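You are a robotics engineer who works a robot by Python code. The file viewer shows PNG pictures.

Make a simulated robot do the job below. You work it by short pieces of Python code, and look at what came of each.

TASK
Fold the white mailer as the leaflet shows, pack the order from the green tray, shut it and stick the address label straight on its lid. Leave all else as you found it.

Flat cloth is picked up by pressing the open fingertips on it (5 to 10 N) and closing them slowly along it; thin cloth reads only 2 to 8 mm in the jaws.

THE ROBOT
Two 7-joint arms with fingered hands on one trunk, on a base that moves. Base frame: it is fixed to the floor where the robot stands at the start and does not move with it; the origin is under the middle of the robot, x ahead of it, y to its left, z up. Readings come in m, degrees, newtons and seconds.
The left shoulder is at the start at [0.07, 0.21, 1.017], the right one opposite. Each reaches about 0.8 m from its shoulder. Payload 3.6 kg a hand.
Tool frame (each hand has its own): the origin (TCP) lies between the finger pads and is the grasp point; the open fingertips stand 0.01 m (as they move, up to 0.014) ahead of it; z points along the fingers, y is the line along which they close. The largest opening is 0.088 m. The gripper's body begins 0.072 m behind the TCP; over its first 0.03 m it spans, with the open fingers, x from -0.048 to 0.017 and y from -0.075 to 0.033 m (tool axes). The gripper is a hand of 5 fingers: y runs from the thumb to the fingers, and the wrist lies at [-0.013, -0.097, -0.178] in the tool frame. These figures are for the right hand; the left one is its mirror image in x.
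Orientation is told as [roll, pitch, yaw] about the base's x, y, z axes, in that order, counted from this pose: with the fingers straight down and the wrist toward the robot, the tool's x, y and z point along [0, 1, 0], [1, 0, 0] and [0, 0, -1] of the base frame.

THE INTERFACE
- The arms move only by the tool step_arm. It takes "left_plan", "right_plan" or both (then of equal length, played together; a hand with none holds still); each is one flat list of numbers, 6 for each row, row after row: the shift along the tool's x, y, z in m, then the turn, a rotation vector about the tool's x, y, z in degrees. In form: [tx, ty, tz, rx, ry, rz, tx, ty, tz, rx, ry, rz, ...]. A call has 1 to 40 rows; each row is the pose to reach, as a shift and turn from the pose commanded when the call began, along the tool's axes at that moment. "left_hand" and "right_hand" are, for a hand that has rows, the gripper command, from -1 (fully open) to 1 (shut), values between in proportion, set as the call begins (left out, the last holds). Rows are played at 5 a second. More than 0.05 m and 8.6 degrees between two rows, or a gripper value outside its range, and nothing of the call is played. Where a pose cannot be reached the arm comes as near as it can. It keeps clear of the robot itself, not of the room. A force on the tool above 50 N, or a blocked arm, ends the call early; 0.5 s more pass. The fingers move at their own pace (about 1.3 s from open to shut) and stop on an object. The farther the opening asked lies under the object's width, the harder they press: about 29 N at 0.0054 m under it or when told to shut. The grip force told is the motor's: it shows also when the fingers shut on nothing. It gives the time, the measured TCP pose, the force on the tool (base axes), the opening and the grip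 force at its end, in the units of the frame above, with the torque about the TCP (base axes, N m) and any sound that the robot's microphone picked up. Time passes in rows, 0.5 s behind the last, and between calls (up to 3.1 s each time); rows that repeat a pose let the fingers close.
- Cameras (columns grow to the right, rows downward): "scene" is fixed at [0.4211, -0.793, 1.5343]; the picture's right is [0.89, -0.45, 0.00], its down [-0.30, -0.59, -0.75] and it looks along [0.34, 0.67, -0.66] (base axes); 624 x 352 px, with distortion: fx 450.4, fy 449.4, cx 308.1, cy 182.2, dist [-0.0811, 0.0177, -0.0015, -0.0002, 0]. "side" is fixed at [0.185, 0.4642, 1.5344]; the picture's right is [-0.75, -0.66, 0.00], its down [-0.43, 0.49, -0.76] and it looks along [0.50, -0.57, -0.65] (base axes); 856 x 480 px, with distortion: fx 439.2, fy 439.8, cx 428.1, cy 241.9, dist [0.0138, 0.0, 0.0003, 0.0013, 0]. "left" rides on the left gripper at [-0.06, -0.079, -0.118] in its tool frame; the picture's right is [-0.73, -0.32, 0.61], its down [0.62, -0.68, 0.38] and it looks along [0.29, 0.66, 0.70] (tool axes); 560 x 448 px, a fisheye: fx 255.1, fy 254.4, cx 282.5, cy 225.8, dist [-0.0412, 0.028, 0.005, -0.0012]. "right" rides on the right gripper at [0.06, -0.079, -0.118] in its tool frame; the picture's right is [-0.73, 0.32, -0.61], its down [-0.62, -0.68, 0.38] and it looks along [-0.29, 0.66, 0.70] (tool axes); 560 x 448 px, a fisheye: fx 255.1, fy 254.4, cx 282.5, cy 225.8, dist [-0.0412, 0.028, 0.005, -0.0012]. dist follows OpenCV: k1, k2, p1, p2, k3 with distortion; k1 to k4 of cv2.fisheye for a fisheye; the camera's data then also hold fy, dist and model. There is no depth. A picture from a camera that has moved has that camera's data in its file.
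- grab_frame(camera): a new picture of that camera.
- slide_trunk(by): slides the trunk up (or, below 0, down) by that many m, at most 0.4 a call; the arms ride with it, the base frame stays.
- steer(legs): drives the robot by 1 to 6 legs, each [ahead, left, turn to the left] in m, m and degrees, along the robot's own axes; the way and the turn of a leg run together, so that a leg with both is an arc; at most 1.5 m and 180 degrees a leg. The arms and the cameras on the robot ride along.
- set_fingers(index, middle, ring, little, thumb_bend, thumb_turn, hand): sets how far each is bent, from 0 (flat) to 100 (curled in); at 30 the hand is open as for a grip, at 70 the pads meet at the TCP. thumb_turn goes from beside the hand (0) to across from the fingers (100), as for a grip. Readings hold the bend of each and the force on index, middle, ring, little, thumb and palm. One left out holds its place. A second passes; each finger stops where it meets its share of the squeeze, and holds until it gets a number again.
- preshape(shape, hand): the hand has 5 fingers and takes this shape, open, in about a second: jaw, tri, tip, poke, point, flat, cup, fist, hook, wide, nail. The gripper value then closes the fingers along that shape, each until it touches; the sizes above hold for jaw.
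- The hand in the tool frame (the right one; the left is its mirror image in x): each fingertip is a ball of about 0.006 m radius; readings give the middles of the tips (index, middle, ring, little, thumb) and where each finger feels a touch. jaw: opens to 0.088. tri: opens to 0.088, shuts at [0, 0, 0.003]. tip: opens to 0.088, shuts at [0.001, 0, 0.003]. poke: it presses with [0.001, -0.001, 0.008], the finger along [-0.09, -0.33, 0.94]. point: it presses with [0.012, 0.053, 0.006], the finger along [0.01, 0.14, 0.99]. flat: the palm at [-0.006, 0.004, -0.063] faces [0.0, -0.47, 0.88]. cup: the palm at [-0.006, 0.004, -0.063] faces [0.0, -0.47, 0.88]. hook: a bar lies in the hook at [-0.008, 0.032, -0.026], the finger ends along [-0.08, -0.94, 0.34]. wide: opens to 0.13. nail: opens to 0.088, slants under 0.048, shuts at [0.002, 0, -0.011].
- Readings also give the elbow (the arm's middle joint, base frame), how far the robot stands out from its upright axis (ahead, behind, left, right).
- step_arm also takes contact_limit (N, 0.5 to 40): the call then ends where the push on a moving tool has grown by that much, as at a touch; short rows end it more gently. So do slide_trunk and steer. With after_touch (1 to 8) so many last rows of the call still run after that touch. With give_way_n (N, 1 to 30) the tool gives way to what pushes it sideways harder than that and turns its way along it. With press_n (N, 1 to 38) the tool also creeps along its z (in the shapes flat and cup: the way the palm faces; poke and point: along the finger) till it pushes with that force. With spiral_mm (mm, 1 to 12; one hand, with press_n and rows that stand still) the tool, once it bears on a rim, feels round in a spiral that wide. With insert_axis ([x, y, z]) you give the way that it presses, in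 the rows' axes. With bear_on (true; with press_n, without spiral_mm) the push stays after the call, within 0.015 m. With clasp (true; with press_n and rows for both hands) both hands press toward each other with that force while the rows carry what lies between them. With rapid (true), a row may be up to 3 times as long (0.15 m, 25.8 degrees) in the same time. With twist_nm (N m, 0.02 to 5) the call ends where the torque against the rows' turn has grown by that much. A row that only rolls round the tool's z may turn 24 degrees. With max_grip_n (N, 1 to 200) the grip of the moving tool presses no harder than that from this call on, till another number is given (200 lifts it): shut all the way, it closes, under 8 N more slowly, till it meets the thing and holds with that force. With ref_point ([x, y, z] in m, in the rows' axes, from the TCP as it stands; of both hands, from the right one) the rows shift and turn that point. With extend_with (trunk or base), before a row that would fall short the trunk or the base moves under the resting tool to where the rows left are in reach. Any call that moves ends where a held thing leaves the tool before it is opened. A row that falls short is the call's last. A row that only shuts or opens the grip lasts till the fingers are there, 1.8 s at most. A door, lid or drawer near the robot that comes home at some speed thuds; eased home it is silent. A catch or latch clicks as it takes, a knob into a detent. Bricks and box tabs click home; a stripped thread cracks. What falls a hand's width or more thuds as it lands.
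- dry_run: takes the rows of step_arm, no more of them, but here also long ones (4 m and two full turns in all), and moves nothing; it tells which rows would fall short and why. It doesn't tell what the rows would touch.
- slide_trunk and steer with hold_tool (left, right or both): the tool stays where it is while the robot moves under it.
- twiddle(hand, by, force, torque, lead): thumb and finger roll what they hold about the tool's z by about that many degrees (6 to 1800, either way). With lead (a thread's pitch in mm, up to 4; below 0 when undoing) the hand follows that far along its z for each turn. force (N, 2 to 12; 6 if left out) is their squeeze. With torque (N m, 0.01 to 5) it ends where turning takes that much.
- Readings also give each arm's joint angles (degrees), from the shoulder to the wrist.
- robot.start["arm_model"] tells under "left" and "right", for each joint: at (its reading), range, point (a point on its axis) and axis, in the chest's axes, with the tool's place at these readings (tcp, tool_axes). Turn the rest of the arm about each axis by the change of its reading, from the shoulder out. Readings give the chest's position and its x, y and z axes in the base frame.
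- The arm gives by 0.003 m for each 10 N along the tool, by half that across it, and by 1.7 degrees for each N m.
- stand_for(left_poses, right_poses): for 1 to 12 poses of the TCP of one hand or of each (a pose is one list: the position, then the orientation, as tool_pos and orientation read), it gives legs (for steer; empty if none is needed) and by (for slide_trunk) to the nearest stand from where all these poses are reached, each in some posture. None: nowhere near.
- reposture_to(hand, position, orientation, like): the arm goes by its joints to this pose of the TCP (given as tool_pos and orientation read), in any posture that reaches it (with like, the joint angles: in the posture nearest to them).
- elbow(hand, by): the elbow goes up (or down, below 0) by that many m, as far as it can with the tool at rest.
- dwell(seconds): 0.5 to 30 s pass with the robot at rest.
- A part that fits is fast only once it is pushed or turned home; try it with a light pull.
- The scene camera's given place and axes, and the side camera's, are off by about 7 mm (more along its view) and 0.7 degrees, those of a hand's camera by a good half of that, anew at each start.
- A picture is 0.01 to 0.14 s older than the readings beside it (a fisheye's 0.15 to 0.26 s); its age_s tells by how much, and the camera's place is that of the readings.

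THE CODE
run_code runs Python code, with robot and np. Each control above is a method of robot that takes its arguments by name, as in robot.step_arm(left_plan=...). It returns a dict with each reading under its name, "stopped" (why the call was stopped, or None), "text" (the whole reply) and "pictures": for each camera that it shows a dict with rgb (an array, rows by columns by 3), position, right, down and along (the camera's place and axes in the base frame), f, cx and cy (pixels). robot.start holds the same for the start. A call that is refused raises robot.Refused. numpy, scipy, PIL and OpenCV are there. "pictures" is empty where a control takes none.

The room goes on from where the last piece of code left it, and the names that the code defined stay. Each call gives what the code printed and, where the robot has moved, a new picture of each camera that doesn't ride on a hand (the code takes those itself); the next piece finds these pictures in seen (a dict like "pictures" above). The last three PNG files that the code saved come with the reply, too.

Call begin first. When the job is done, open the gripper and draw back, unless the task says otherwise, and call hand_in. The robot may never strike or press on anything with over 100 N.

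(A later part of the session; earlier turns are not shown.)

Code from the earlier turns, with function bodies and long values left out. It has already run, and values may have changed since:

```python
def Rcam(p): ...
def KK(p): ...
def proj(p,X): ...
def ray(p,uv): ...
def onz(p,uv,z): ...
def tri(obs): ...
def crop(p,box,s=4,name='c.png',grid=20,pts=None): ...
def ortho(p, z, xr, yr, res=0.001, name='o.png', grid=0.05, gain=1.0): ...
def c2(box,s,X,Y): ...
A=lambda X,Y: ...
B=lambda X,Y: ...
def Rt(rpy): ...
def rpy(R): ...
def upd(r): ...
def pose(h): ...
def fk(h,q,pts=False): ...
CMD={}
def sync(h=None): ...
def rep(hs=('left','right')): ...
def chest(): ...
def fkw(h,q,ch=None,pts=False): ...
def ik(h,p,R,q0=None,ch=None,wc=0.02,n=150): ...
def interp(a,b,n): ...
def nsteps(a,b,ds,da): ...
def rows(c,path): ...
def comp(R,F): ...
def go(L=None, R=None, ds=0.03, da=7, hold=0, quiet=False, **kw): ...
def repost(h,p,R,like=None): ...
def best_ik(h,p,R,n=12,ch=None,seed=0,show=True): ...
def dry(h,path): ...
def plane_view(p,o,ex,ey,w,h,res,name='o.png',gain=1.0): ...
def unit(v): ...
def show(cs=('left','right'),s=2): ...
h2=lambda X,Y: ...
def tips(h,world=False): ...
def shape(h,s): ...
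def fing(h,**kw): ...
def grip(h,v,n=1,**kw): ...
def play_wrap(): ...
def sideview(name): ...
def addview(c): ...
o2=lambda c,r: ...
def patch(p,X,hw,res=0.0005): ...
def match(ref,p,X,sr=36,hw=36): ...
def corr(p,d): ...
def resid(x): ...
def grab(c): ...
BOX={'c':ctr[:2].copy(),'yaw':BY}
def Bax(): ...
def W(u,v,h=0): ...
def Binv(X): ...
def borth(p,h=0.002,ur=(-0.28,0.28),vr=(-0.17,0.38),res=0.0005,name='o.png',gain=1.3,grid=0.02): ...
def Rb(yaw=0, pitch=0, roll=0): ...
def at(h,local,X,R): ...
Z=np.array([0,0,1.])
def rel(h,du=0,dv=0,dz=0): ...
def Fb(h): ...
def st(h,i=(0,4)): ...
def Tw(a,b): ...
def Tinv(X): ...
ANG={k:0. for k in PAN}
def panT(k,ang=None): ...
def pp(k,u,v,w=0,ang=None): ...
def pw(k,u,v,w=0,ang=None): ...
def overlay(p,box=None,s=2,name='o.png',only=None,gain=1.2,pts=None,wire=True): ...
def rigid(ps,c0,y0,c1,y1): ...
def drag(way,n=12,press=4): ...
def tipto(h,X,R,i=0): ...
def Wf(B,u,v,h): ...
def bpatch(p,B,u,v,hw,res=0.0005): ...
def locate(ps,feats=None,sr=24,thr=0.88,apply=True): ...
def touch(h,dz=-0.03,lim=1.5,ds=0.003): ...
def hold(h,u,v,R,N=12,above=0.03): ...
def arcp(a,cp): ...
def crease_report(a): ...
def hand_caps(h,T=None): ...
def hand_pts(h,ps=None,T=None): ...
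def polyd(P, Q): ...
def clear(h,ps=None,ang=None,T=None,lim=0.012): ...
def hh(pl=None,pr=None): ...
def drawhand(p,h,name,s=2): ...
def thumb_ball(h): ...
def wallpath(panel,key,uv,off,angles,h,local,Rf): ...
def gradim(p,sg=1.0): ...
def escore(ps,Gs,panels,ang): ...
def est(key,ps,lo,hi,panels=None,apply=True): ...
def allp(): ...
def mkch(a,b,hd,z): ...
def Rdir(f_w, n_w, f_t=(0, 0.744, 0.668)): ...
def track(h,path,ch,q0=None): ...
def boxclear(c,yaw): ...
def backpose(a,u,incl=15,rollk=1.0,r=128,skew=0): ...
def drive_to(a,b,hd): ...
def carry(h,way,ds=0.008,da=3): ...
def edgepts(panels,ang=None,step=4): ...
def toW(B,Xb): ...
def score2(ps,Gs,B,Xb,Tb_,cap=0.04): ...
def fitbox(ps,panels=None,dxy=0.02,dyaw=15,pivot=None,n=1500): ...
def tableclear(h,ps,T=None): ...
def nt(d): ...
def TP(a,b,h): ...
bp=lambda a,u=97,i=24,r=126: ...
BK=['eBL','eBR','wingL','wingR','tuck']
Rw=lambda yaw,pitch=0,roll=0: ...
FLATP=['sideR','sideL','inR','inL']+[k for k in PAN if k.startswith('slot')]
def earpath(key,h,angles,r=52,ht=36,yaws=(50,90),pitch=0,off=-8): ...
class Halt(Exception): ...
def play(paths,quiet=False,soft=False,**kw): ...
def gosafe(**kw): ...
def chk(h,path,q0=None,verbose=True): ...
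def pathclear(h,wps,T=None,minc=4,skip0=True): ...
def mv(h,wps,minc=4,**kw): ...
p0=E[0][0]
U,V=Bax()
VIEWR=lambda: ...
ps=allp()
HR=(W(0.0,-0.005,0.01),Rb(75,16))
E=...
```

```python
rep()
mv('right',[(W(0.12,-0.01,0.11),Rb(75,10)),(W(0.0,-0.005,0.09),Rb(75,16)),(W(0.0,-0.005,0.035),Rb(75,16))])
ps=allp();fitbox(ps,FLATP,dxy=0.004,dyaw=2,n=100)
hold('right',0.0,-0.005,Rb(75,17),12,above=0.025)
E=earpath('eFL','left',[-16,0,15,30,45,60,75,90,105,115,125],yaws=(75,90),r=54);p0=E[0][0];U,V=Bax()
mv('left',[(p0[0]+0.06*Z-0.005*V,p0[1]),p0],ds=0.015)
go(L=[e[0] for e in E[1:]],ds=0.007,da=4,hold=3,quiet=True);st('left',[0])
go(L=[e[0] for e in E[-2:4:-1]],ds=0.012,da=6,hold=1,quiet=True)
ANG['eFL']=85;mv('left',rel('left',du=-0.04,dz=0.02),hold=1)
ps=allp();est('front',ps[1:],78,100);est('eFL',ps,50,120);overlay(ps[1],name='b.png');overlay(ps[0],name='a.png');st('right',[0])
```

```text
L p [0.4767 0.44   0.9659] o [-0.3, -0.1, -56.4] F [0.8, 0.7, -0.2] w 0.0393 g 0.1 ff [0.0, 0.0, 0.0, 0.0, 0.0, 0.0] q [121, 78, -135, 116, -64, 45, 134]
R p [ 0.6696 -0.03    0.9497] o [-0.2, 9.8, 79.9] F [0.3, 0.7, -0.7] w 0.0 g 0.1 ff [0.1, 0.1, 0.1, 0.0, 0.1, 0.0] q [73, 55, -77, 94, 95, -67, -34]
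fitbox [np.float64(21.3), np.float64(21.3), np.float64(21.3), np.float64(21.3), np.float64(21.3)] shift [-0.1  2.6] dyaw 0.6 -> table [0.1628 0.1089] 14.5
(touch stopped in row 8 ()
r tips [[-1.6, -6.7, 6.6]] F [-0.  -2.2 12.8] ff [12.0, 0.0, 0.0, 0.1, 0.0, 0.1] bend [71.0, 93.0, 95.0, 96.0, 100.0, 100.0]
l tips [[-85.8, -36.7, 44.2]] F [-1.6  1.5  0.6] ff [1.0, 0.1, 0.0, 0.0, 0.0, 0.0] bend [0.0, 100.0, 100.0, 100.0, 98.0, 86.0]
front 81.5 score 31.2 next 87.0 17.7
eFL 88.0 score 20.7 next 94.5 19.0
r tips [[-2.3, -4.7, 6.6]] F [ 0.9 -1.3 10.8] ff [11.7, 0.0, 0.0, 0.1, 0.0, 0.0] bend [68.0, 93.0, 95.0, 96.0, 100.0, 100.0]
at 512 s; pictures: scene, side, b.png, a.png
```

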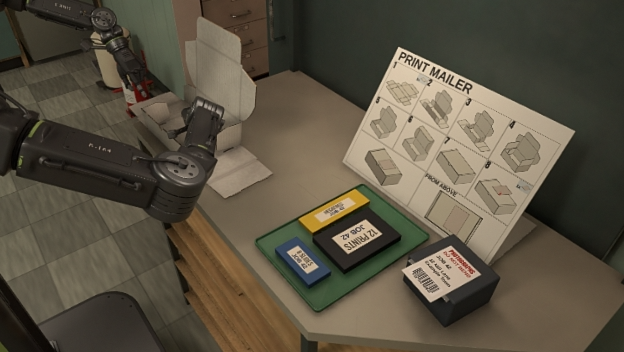

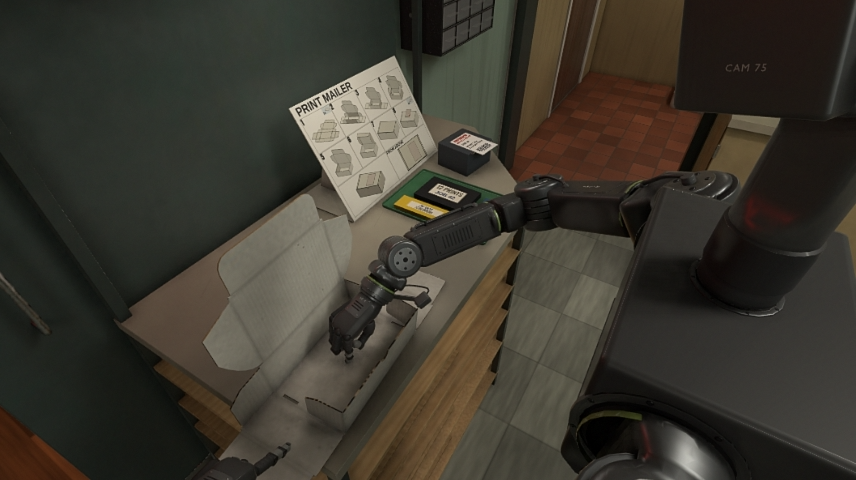

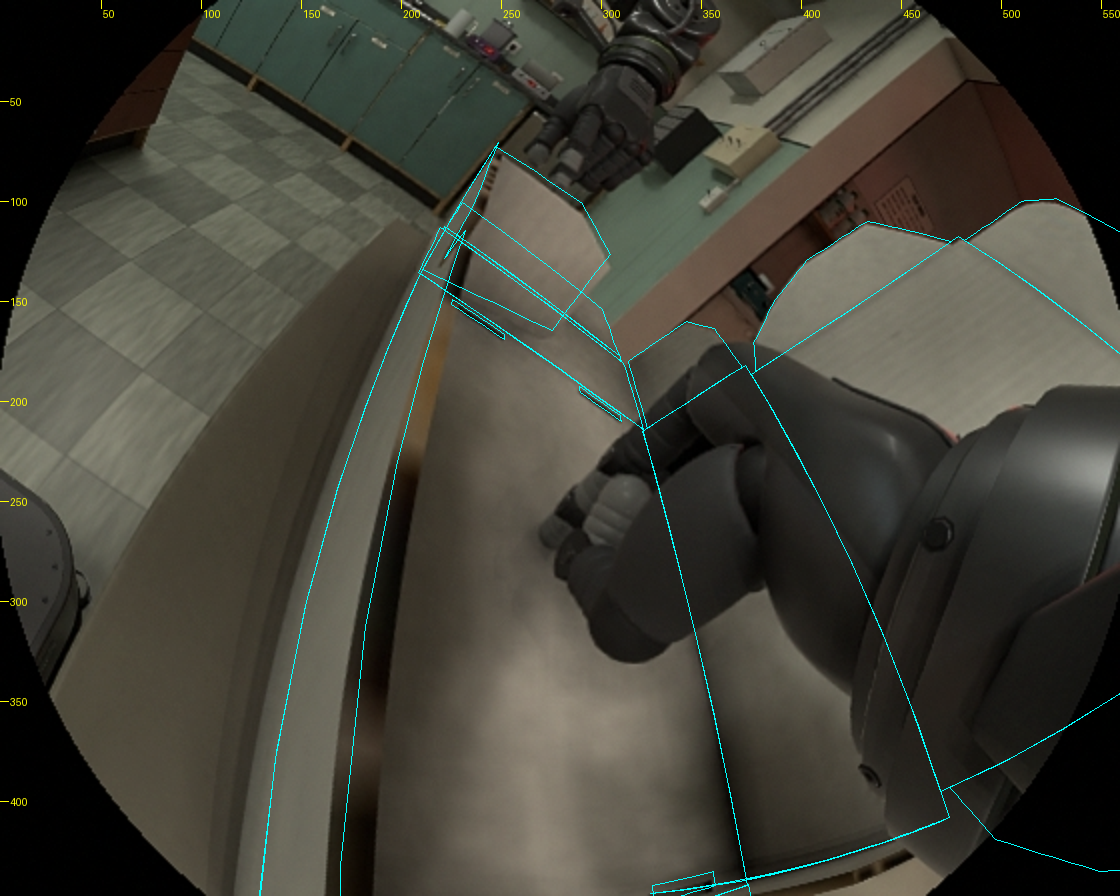

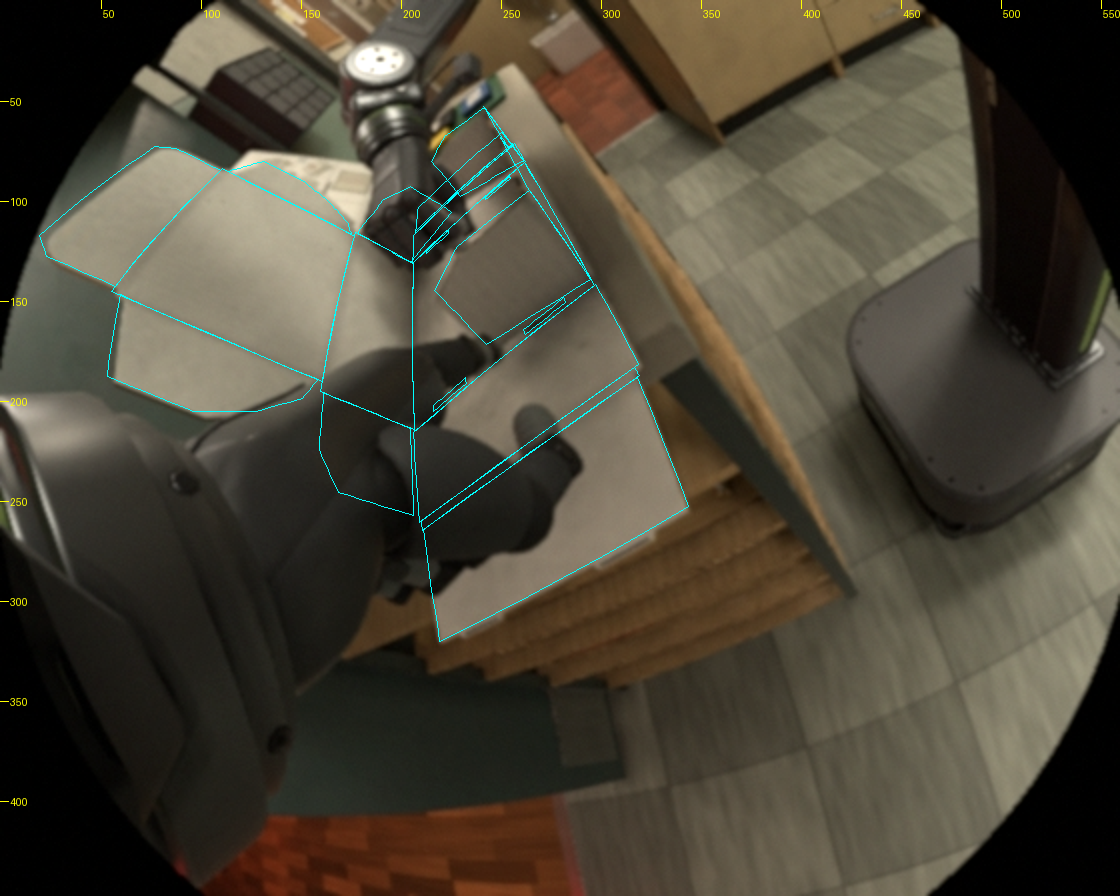

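```python
ANG['front']=84
E=earpath('eBL','left',[-12,0,15,30,45,60,75,90,105,116,125],yaws=(84,68),r=56);p0=E[0][0];U,V=Bax()
mv('left',[(p0[0]-0.045*U-0.03*V+0.01*Z,p0[1]),(p0[0]-0.04*U+0.003*V,p0[1]),(p0[0]+0.003*V,p0[1])],minc=2,ds=0.015);rep(['left'])
go(L=[e[0] for e in E[1:]],ds=0.007,da=4,hold=3,quiet=True);st('left',[0])
go(L=[e[0] for e in E[-2:4:-1]],ds=0.012,da=6,hold=0,quiet=True)
VIEWL=lambda:(W(-0.25,0.01,0.10),Rb(-65,-10))
ANG['eBL']=88;mv('left',[rel('left',du=-0.03,dv=-0.01,dz=0.02),VIEWL()],hold=2);rep(['left'])
ps=allp();fitbox(ps,FLATP,dxy=0.004,dyaw=2,n=100);est('back',ps,70,110,['wingL','wingR','tuck']);est('eBL',ps,50,120);est('eFL',ps,50,120);overlay(ps[0],(160,20,440,300),3.5,name='a.png');overlay(ps[3],(180,180,460,480),3.5,name='b.png')
```

```text
L p [0.6302 0.476  0.8623] o [-0.2, 0.0, -69.5] F [0.2, -0.5, -0.3] w 0.0393 g 0.1 ff [0.0, 0.0, 0.0, 0.0, 0.1, 0.0] q [83, 43, -111, 55, -38, 59, 91]
l tips [[-89.7, 29.6, 37.6]] F [-0.9 -0.6 -0.2] ff [0.9, 0.0, 0.0, 0.0, 0.1, 0.1] bend [1.0, 100.0, 100.0, 100.0, 98.0, 86.0]
L p [0.5409 0.4579 0.9459] o [0.0, 9.7, -50.8] F [-0.5, 0.1, -0.1] w 0.0393 g 0.1 ff [0.0, 0.0, 0.0, 0.0, 0.0, 0.0] q [108, 63, -123, 101, -69, 48, 144]
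fitbox [np.float64(19.3), np.float64(19.3), np.float64(19.3), np.float64(19.3), np.float64(19.3)] shift [-1.  -0.8] dyaw -0.1 -> table [0.1634 0.1078] 14.5
back 83.5 score 25.0 next 78.0 6.9
eBL 89.5 score 29.4 next 84.0 22.6
eFL 88.0 score 24.8 next 93.5 22.5
at 527 s; pictures: scene, side, a.png, b.png
```

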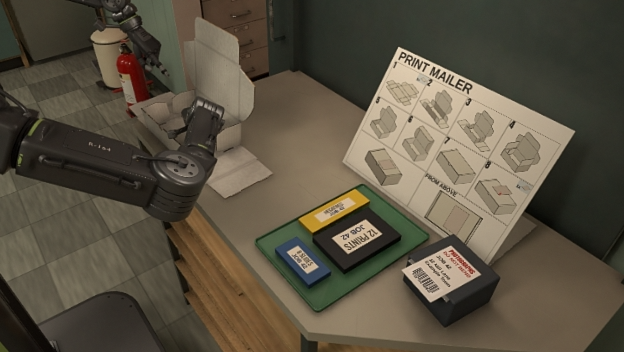

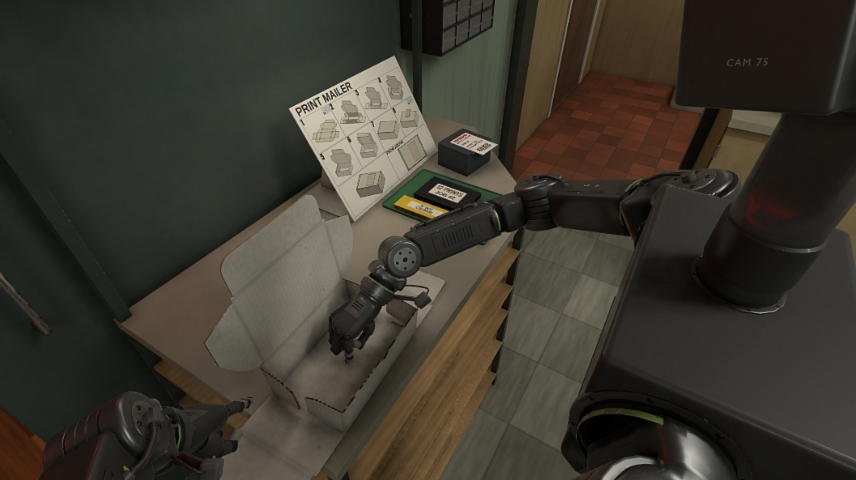

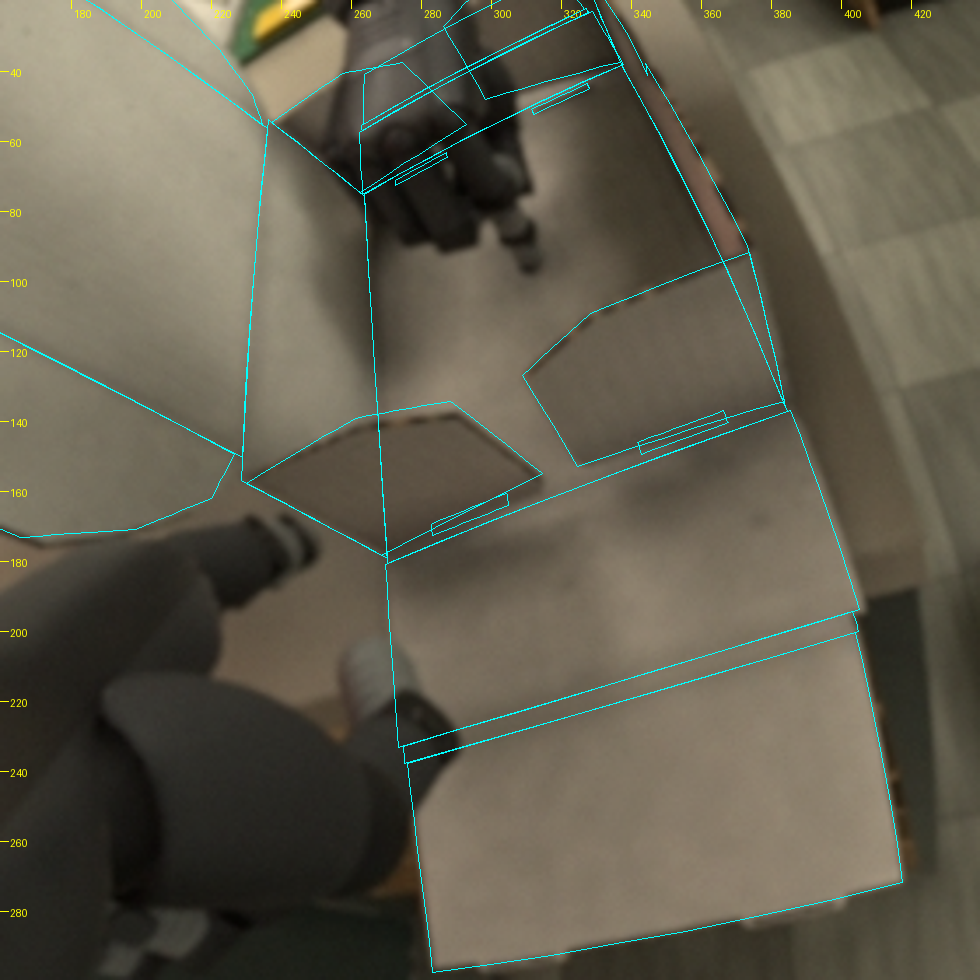

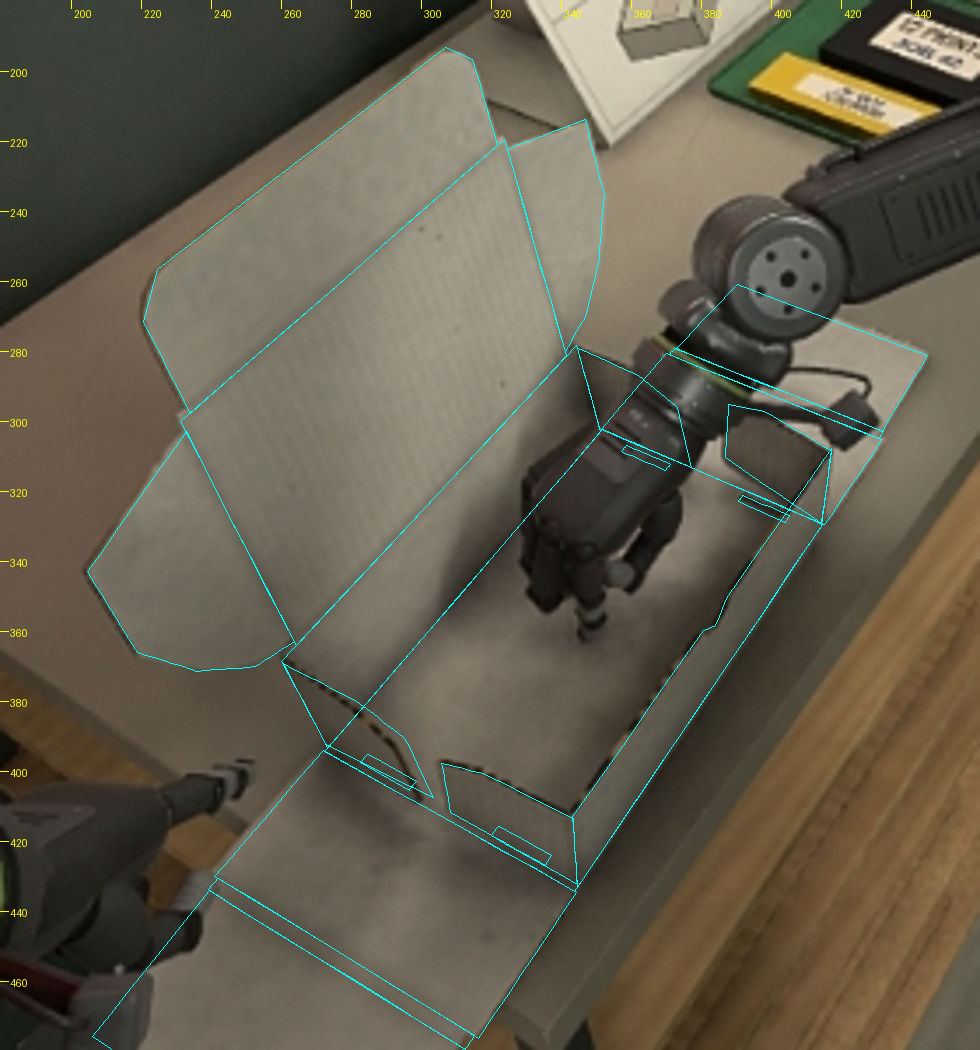

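```python
ANG['eBL']=85
shape('left','nail');grip('left',0.0,2);fing('left',index=95);upd(robot.dwell(seconds=1));print(tips('left')[4])
def sidean(n,th,phi):
    an=dict(ANG);an['side'+n]=th;an['strip'+n]=phi*0.52;an['in'+n]=phi*0.48;return an
def thumbside(n,th,phi,pitch,r=246,v=-10,yaw=88):
    s=1 if n=='R' else -1;h='right' if s>0 else 'left';an=sidean(n,th,phi)
    return at(h,thumb_ball(h),pw('in'+n,s*r,v,-9.5,an),Rb(s*yaw,pitch)),an
SEQ=[(-8,0,20),(0,0,20),(10,9,20),(20,18,20),(30,26,20),(45,27,20),(60,27,20),(75,27,20),(90,28,18),(91,45,14),(91,62,10),(91,80,4),(91,95,0),(91,108,-4)]
HR=(W(0.035,-0.005,0.01),Rb(75,17));print(nt(clear('right',HR)))
pth=[thumbside('L',*x) for x in SEQ];o=chk('left',[p[0] for p in pth],verbose=False)
for x,(ps_,an),oo in zip(SEQ,pth,o): print(x,nt(clear('left',ps_,an,lim=0.008)),tableclear('left',ps_),hh(ps_,HR),nt(clear('right',HR,an,lim=0.008)),oo)
```

```text
[ 0.0005 -0.0288 -0.0113]
{'base/i3': 0, 'base/t2': 12}
(-8, 0, 20) {'inL/t3': -2, 'inL/t2': 0, 'inL/m3': 5, 'inL/i2': 5, 'inL/m2': 5, 'inL/i3': 6} ('m1', 28) (208, 'm1', 'm1') {'base/i3': 0} ([59, 59, -88, 78, -34, 54, 78], np.float64(0.0), 26)
(0, 0, 20) {'inL/t3': -1, 'inL/t2': 2, 'inL/m2': 8} ('m1', 38) (209, 'm1', 'm1') {'base/i3': 0} ([57, 61, -83, 80, -37, 56, 82], np.float64(0.0), 25)
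(10, 9, 20) {'inL/t3': 0, 'inL/t2': 5} ('m1', 60) (208, 'm1', 'm1') {'base/i3': 0} ([60, 63, -81, 85, -40, 56, 87], np.float64(0.0), 24)
(20, 18, 20) {'inL/t3': 0} ('t3', 82) (202, 'm1', 'm1') {'base/i3': 0} ([63, 65, -81, 89, -41, 56, 93], np.float64(0.0), 24)
(30, 26, 20) {'inL/t3': 0} ('t3', 90) (190, 'm1', 'palm') {'base/i3': 0} ([66, 65, -81, 93, -43, 55, 98], np.float64(0.0), 25)
(45, 27, 20) {'inL/t3': 0} ('t3', 102) (171, 'm1', 'palm') {'base/i3': 0} ([70, 64, -82, 97, -45, 53, 105], np.float64(0.0), 27)
(60, 27, 20) {'inL/t3': 0} ('t3', 115) (149, 'm1', 'palm') {'base/i3': 0} ([74, 62, -84, 99, -47, 50, 111], np.float64(0.0), 30)
(75, 27, 20) {'inL/t3': 0} ('t3', 124) (125, 'm1', 'palm') {'base/i3': 0} ([77, 58, -86, 101, -49, 47, 116], np.float64(0.0), 34)
(90, 28, 18) {'inL/t3': 0} ('t3', 123) (95, 'm1', 'palm') {'base/i3': 0} ([80, 53, -91, 102, -53, 43, 122], np.float64(0.0), 37)
(91, 45, 14) {'inL/t3': 0} ('t3', 114) (73, 'm1', 'palm') {'base/i3': 0} ([84, 49, -95, 101, -58, 42, 129], np.float64(0.0), 39)
(91, 62, 10) {'inL/t3': 0} ('t3', 102) (52, 'm1', 'palm') {'base/i3': 0} ([86, 45, -98, 101, -63, 41, 134], np.float64(0.0), 38)
(91, 80, 4) {'inL/t3': 0} ('t3', 86) (29, 'm1', 'palm') {'base/i3': 0} ([87, 41, -101, 99, -70, 42, 141], np.float64(0.0), 31)
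(91, 95, 0) {'inL/t3': 0, 'inL/t2': 6} ('t3', 71) (17, 'm1', 'palm') {'base/i3': 0} ([85, 39, -101, 98, -75, 45, 145], np.float64(0.0), 27)
(91, 108, -4) {'inL/t3': 0, 'inL/t2': 2} ('t3', 57) (14, 'm1', 'palm') {'base/i3': 0} ([83, 37, -100, 96, -80, 48, 148], np.float64(0.0), 23)
at 532 s; pictures: scene, side
```

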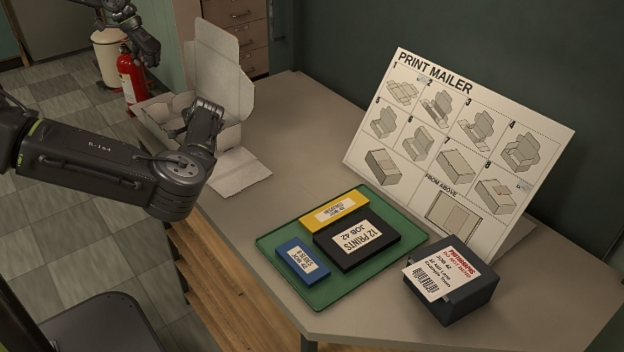

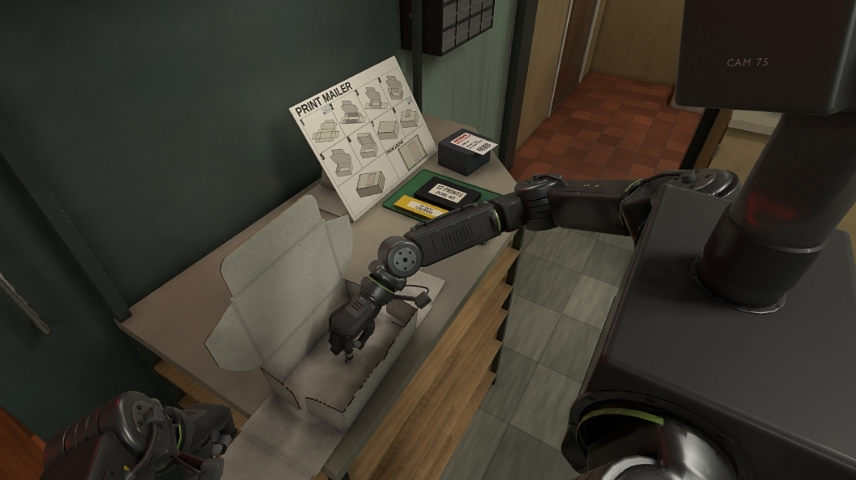

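```python
def rehold(h,u,v,R,N):
    sync(h);go(**{h[0].upper():rel(h,dz=0.012)},quiet=True);shape(h,'poke');hold(h,u,v,R,N,above=0.022)
rehold('right',0.04,-0.005,Rb(75,16),17)
U,V=Bax();p0=thumbside('L',0,0,20,r=247)[0]
mv('left',[(p0[0]-0.06*U+0.05*Z,p0[1]),(p0[0]-0.035*U-0.003*Z,p0[1])],ds=0.02)
ps=allp();overlay(ps[0],name='a.png',only=['inL','sideL'],pts=tips('left',True)[4:])
gosafe(L=(p0[0]-0.003*Z,p0[1]),ds=0.006,quiet=True,lim=2)
go(L=[thumbside('L',*x,r=247)[0] for x in SEQ[1:7]],ds=0.008,hold=2,quiet=True);st('left',[4]);st('right',[0])
ANG.update(sidean('L',60,27));ps=allp();overlay(ps[1],name='b.png',only=['inL','sideL','stripL','base']);overlay(ps[3],(160,250,420,480),4,name='c.png',only=['inL','sideL','stripL','base'])
```

```text
(touch stopped in row 5 ()
r tips [[38.5, -5.9, 6.6]] F [ 0.4 -1.7 17.2] ff [17.5, 0.0, 0.0, 0.0, 0.0, 0.0] bend [71.0, 93.0, 95.0, 96.0, 100.0, 100.0]
l tips [[-168.5, -12.2, 119.6]] F [ 0.   0.2 -0.5] ff [0.1, 0.0, 0.0, 0.1, 0.8, 0.0] bend [95.0, 93.0, 95.0, 96.0, 38.0, 100.0]
r tips [[38.0, -5.6, 6.1]] F [-3.1 -1.9 16.4] ff [16.2, 0.0, 0.1, 0.0, 0.0, 0.1] bend [71.0, 93.0, 95.0, 96.0, 100.0, 100.0]
at 549 s; pictures: scene, side, a.png, b.png, c.png
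```

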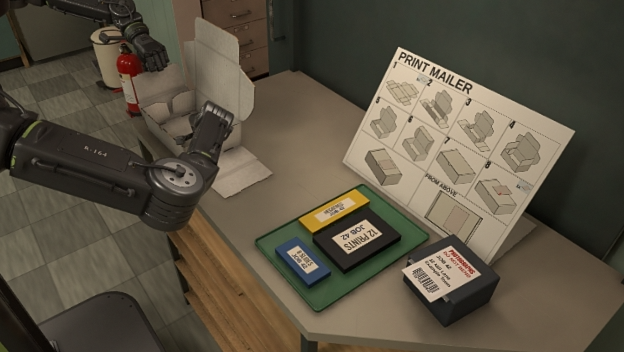

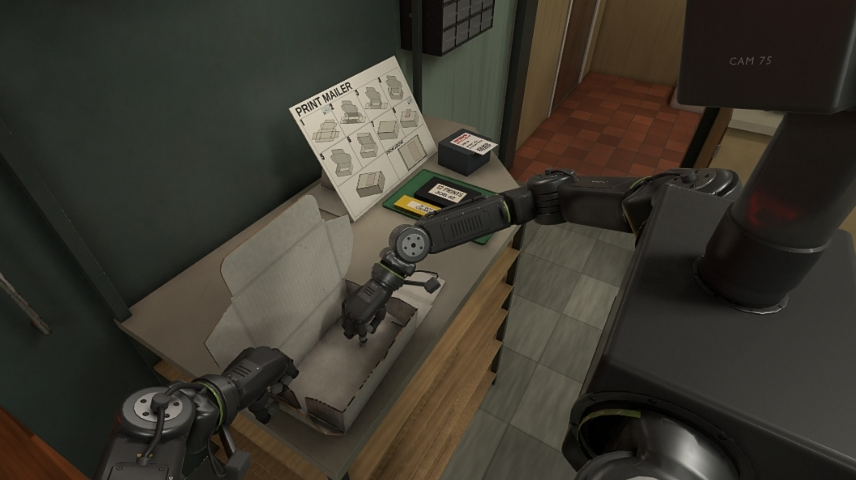

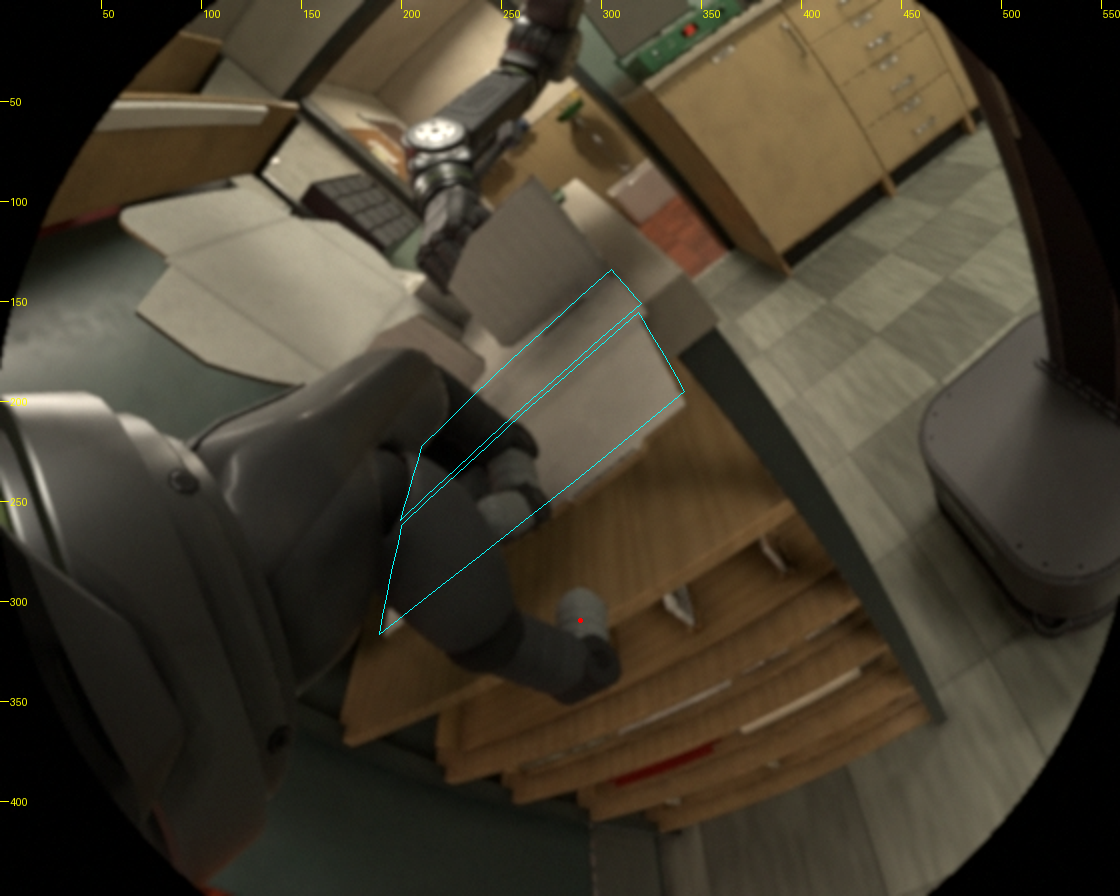

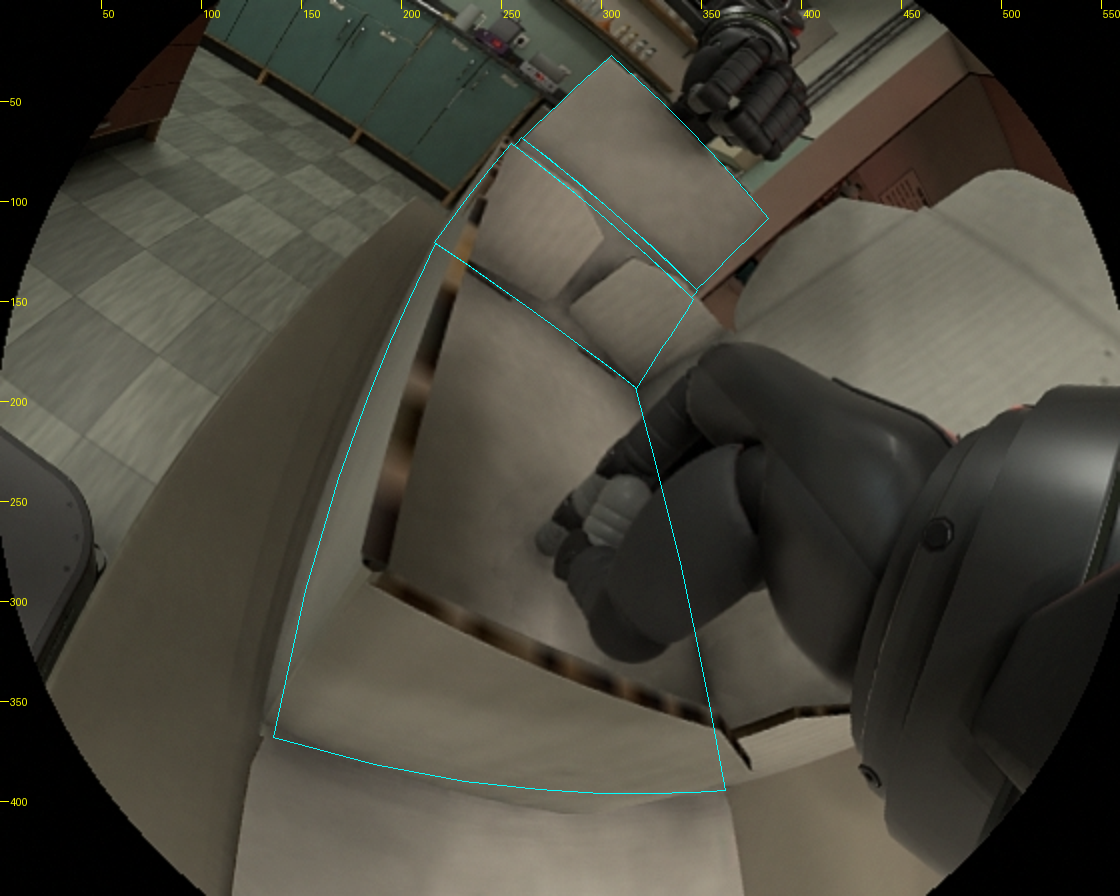

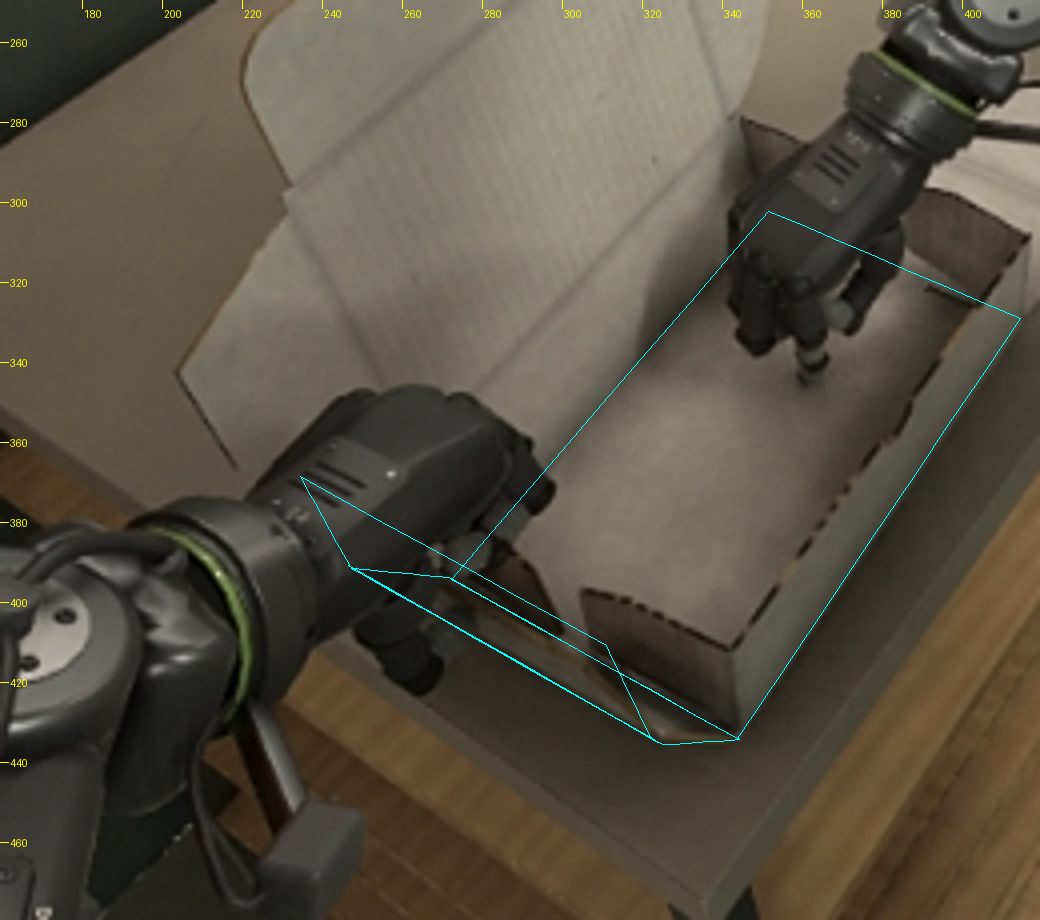

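```python
LP=['inL','sideL','stripL','base']
go(L=[thumbside('L',*x,r=246)[0] for x in [(77,23,20),(90,26,18),(91,45,14)]],ds=0.008,hold=2,quiet=True);st('left',[4]);st('right',[0])
ANG.update(sidean('L',90,45));overlay(grab('right'),(180,0,460,260),4,name='a.png',only=LP)
go(L=[thumbside('L',*x,r=245)[0] for x in [(91,62,10),(91,80,4),(91,95,0),(91,108,-4)]],ds=0.007,hold=3,quiet=True);st('left',[4]);st('right',[0])
ANG.update(sidean('L',90,104));ps=allp();overlay(ps[1],(180,0,460,260),4,name='b.png',only=LP);overlay(ps[0],name='c.png',only=LP)
```

```text
l tips [[-81.6, -13.5, 119.5]] F [-1.4  0.1  0.8] ff [0.0, 0.0, 0.1, 0.1, 2.4, 0.1] bend [95.0, 93.0, 95.0, 96.0, 38.0, 100.0]
r tips [[38.2, -5.9, 5.3]] F [ 4.7 -3.8 17.4] ff [16.5, 0.1, 0.1, 0.1, 0.1, 0.0] bend [69.0, 93.0, 95.0, 96.0, 100.0, 100.0]
l tips [[-54.9, -13.4, 64.8]] F [ 0.1 -0.1  1.9] ff [0.0, 0.0, 0.0, 0.1, 1.7, 0.1] bend [95.0, 93.0, 95.0, 96.0, 38.0, 100.0]
r tips [[38.7, -3.9, 6.0]] F [ 4.7 -3.9 16.4] ff [16.6, 0.1, 0.0, 0.0, 0.1, 0.0] bend [68.0, 93.0, 95.0, 96.0, 100.0, 100.0]
at 555 s; pictures: scene, side, a.png, b.png, c.png
```

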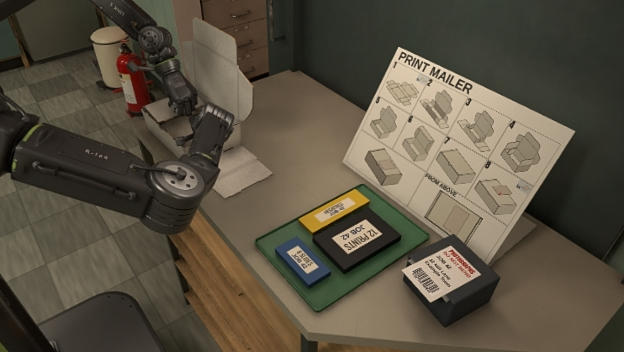

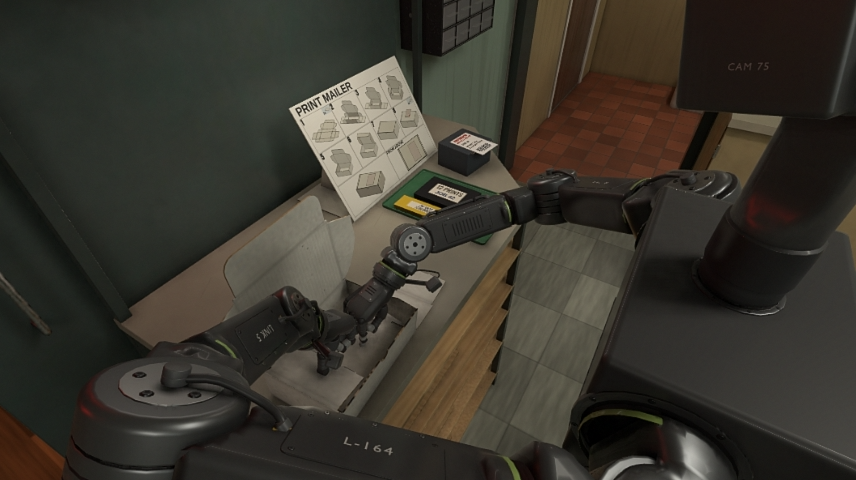

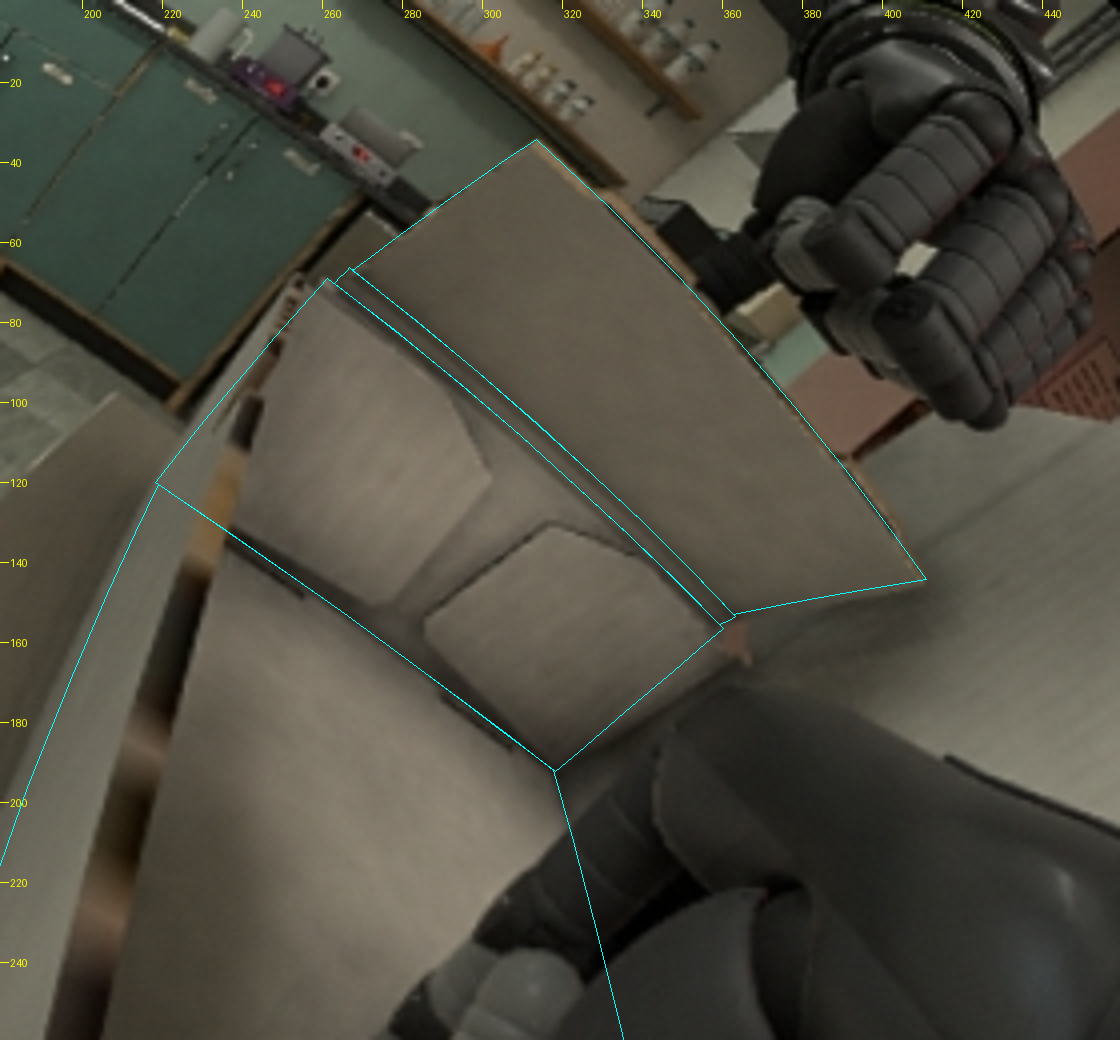

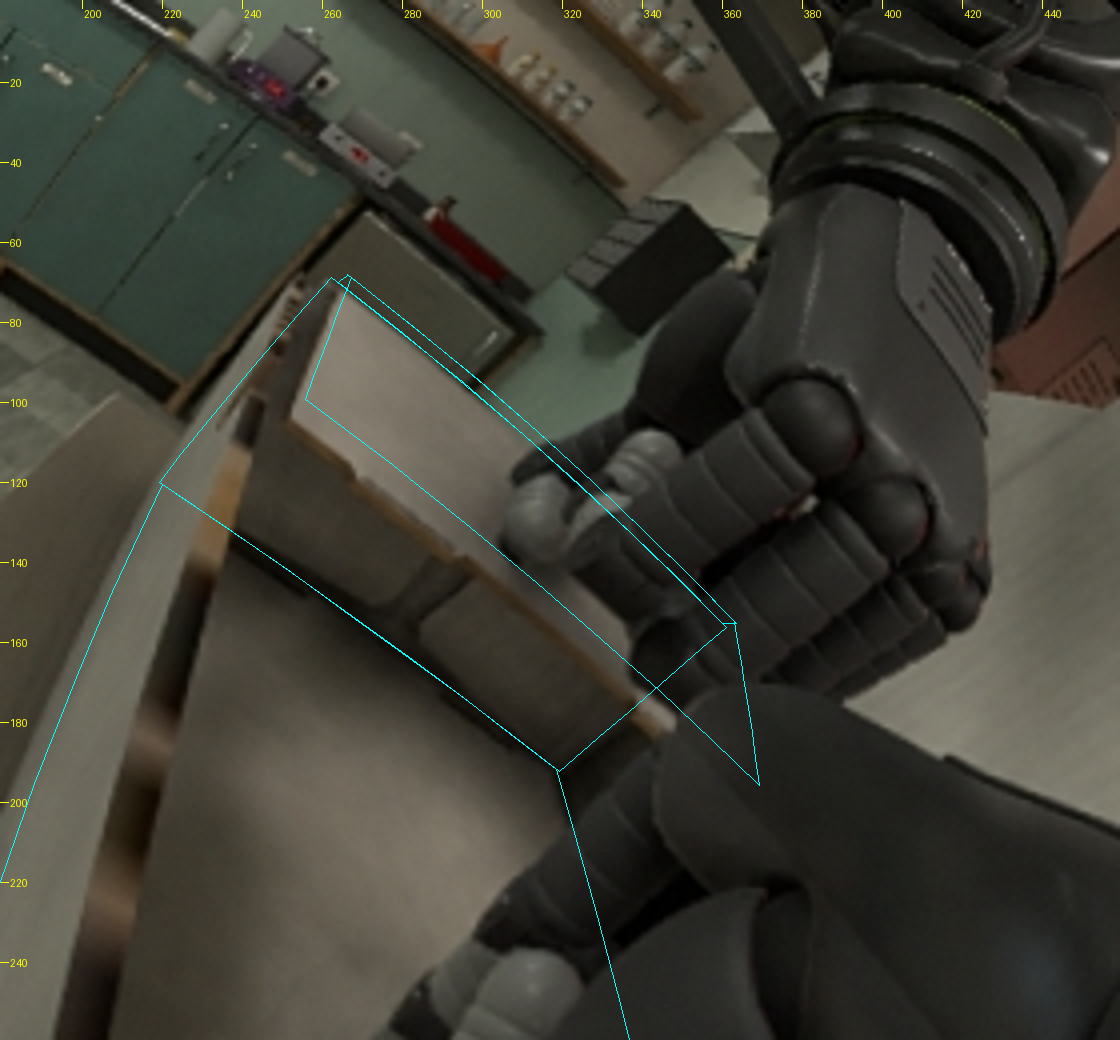

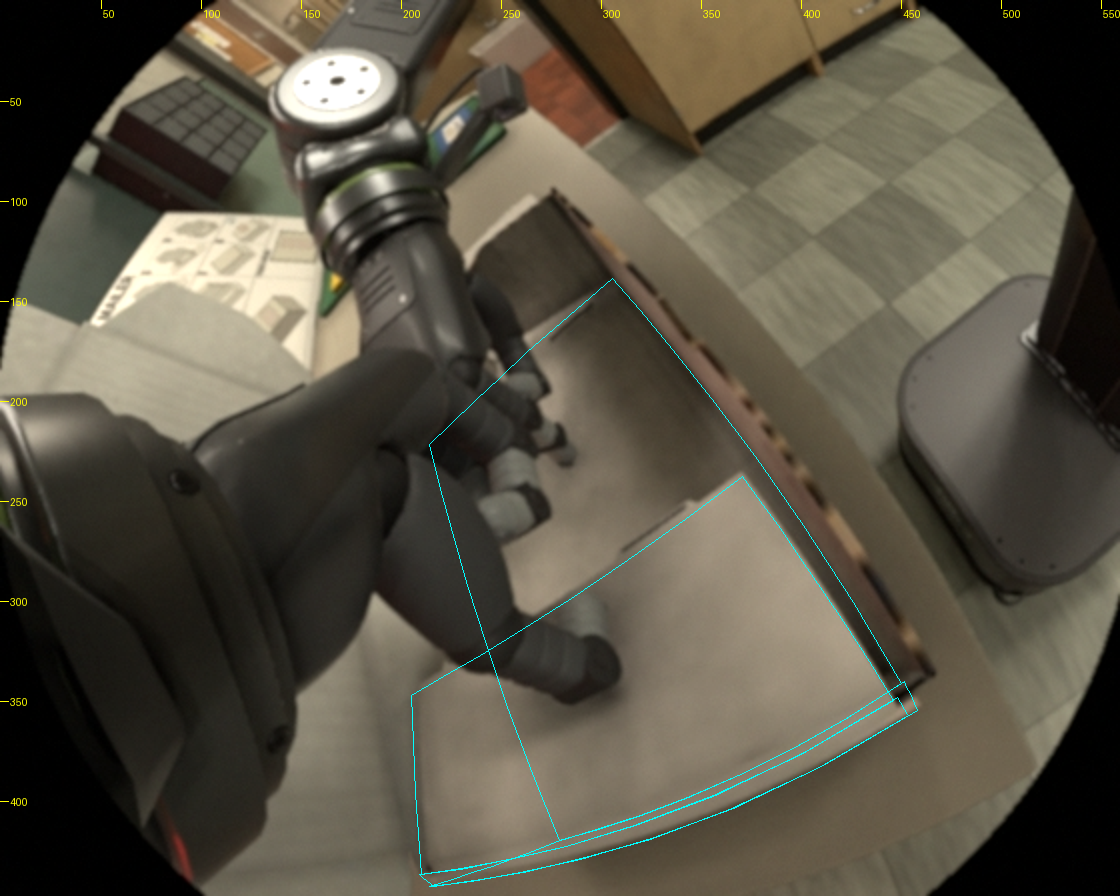

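```python
go(L=[thumbside('L',*x,r=245)[0] for x in [(91,90,0),(90,70,6),(85,55,12),(72,45,16),(58,40,20),(45,35,20)]],ds=0.012,hold=2,quiet=True);st('left',[4])
def estside(n,ps,ths,phis):
    Gs=[gradim(p) for p in ps];best=[]
    for th in ths:
        for ph in phis:
            an=sidean(n,th,ph);Xb,Tb_=edgepts(['side'+n,'in'+n],an);best.append((score2(ps,Gs,BOX,Xb,Tb_),th,ph))
    best.sort(reverse=True);print([(round(a*1000,1),b,c) for a,b,c in best[:4]]);ANG.update(sidean(n,*best[0][1:]))
ps=allp();estside('L',ps,range(40,92,2),range(20,110,3));overlay(ps[1],(180,0,460,260),4,name='b.png',only=LP);overlay(ps[2],(100,20,260,160),6,name='a.png',only=LP)
```

```text
l tips [[-187.4, -10.9, 104.8]] F [-0.4 -0.2  0.4] ff [0.0, 0.1, 0.0, 0.0, 0.0, 0.0] bend [95.0, 93.0, 95.0, 96.0, 38.0, 100.0]
[(np.float64(20.8), 66, 62), (np.float64(20.3), 66, 59), (np.float64(20.0), 64, 65), (np.float64(19.9), 66, 65)]
at 560 s; pictures: scene, side, b.png, a.png
```

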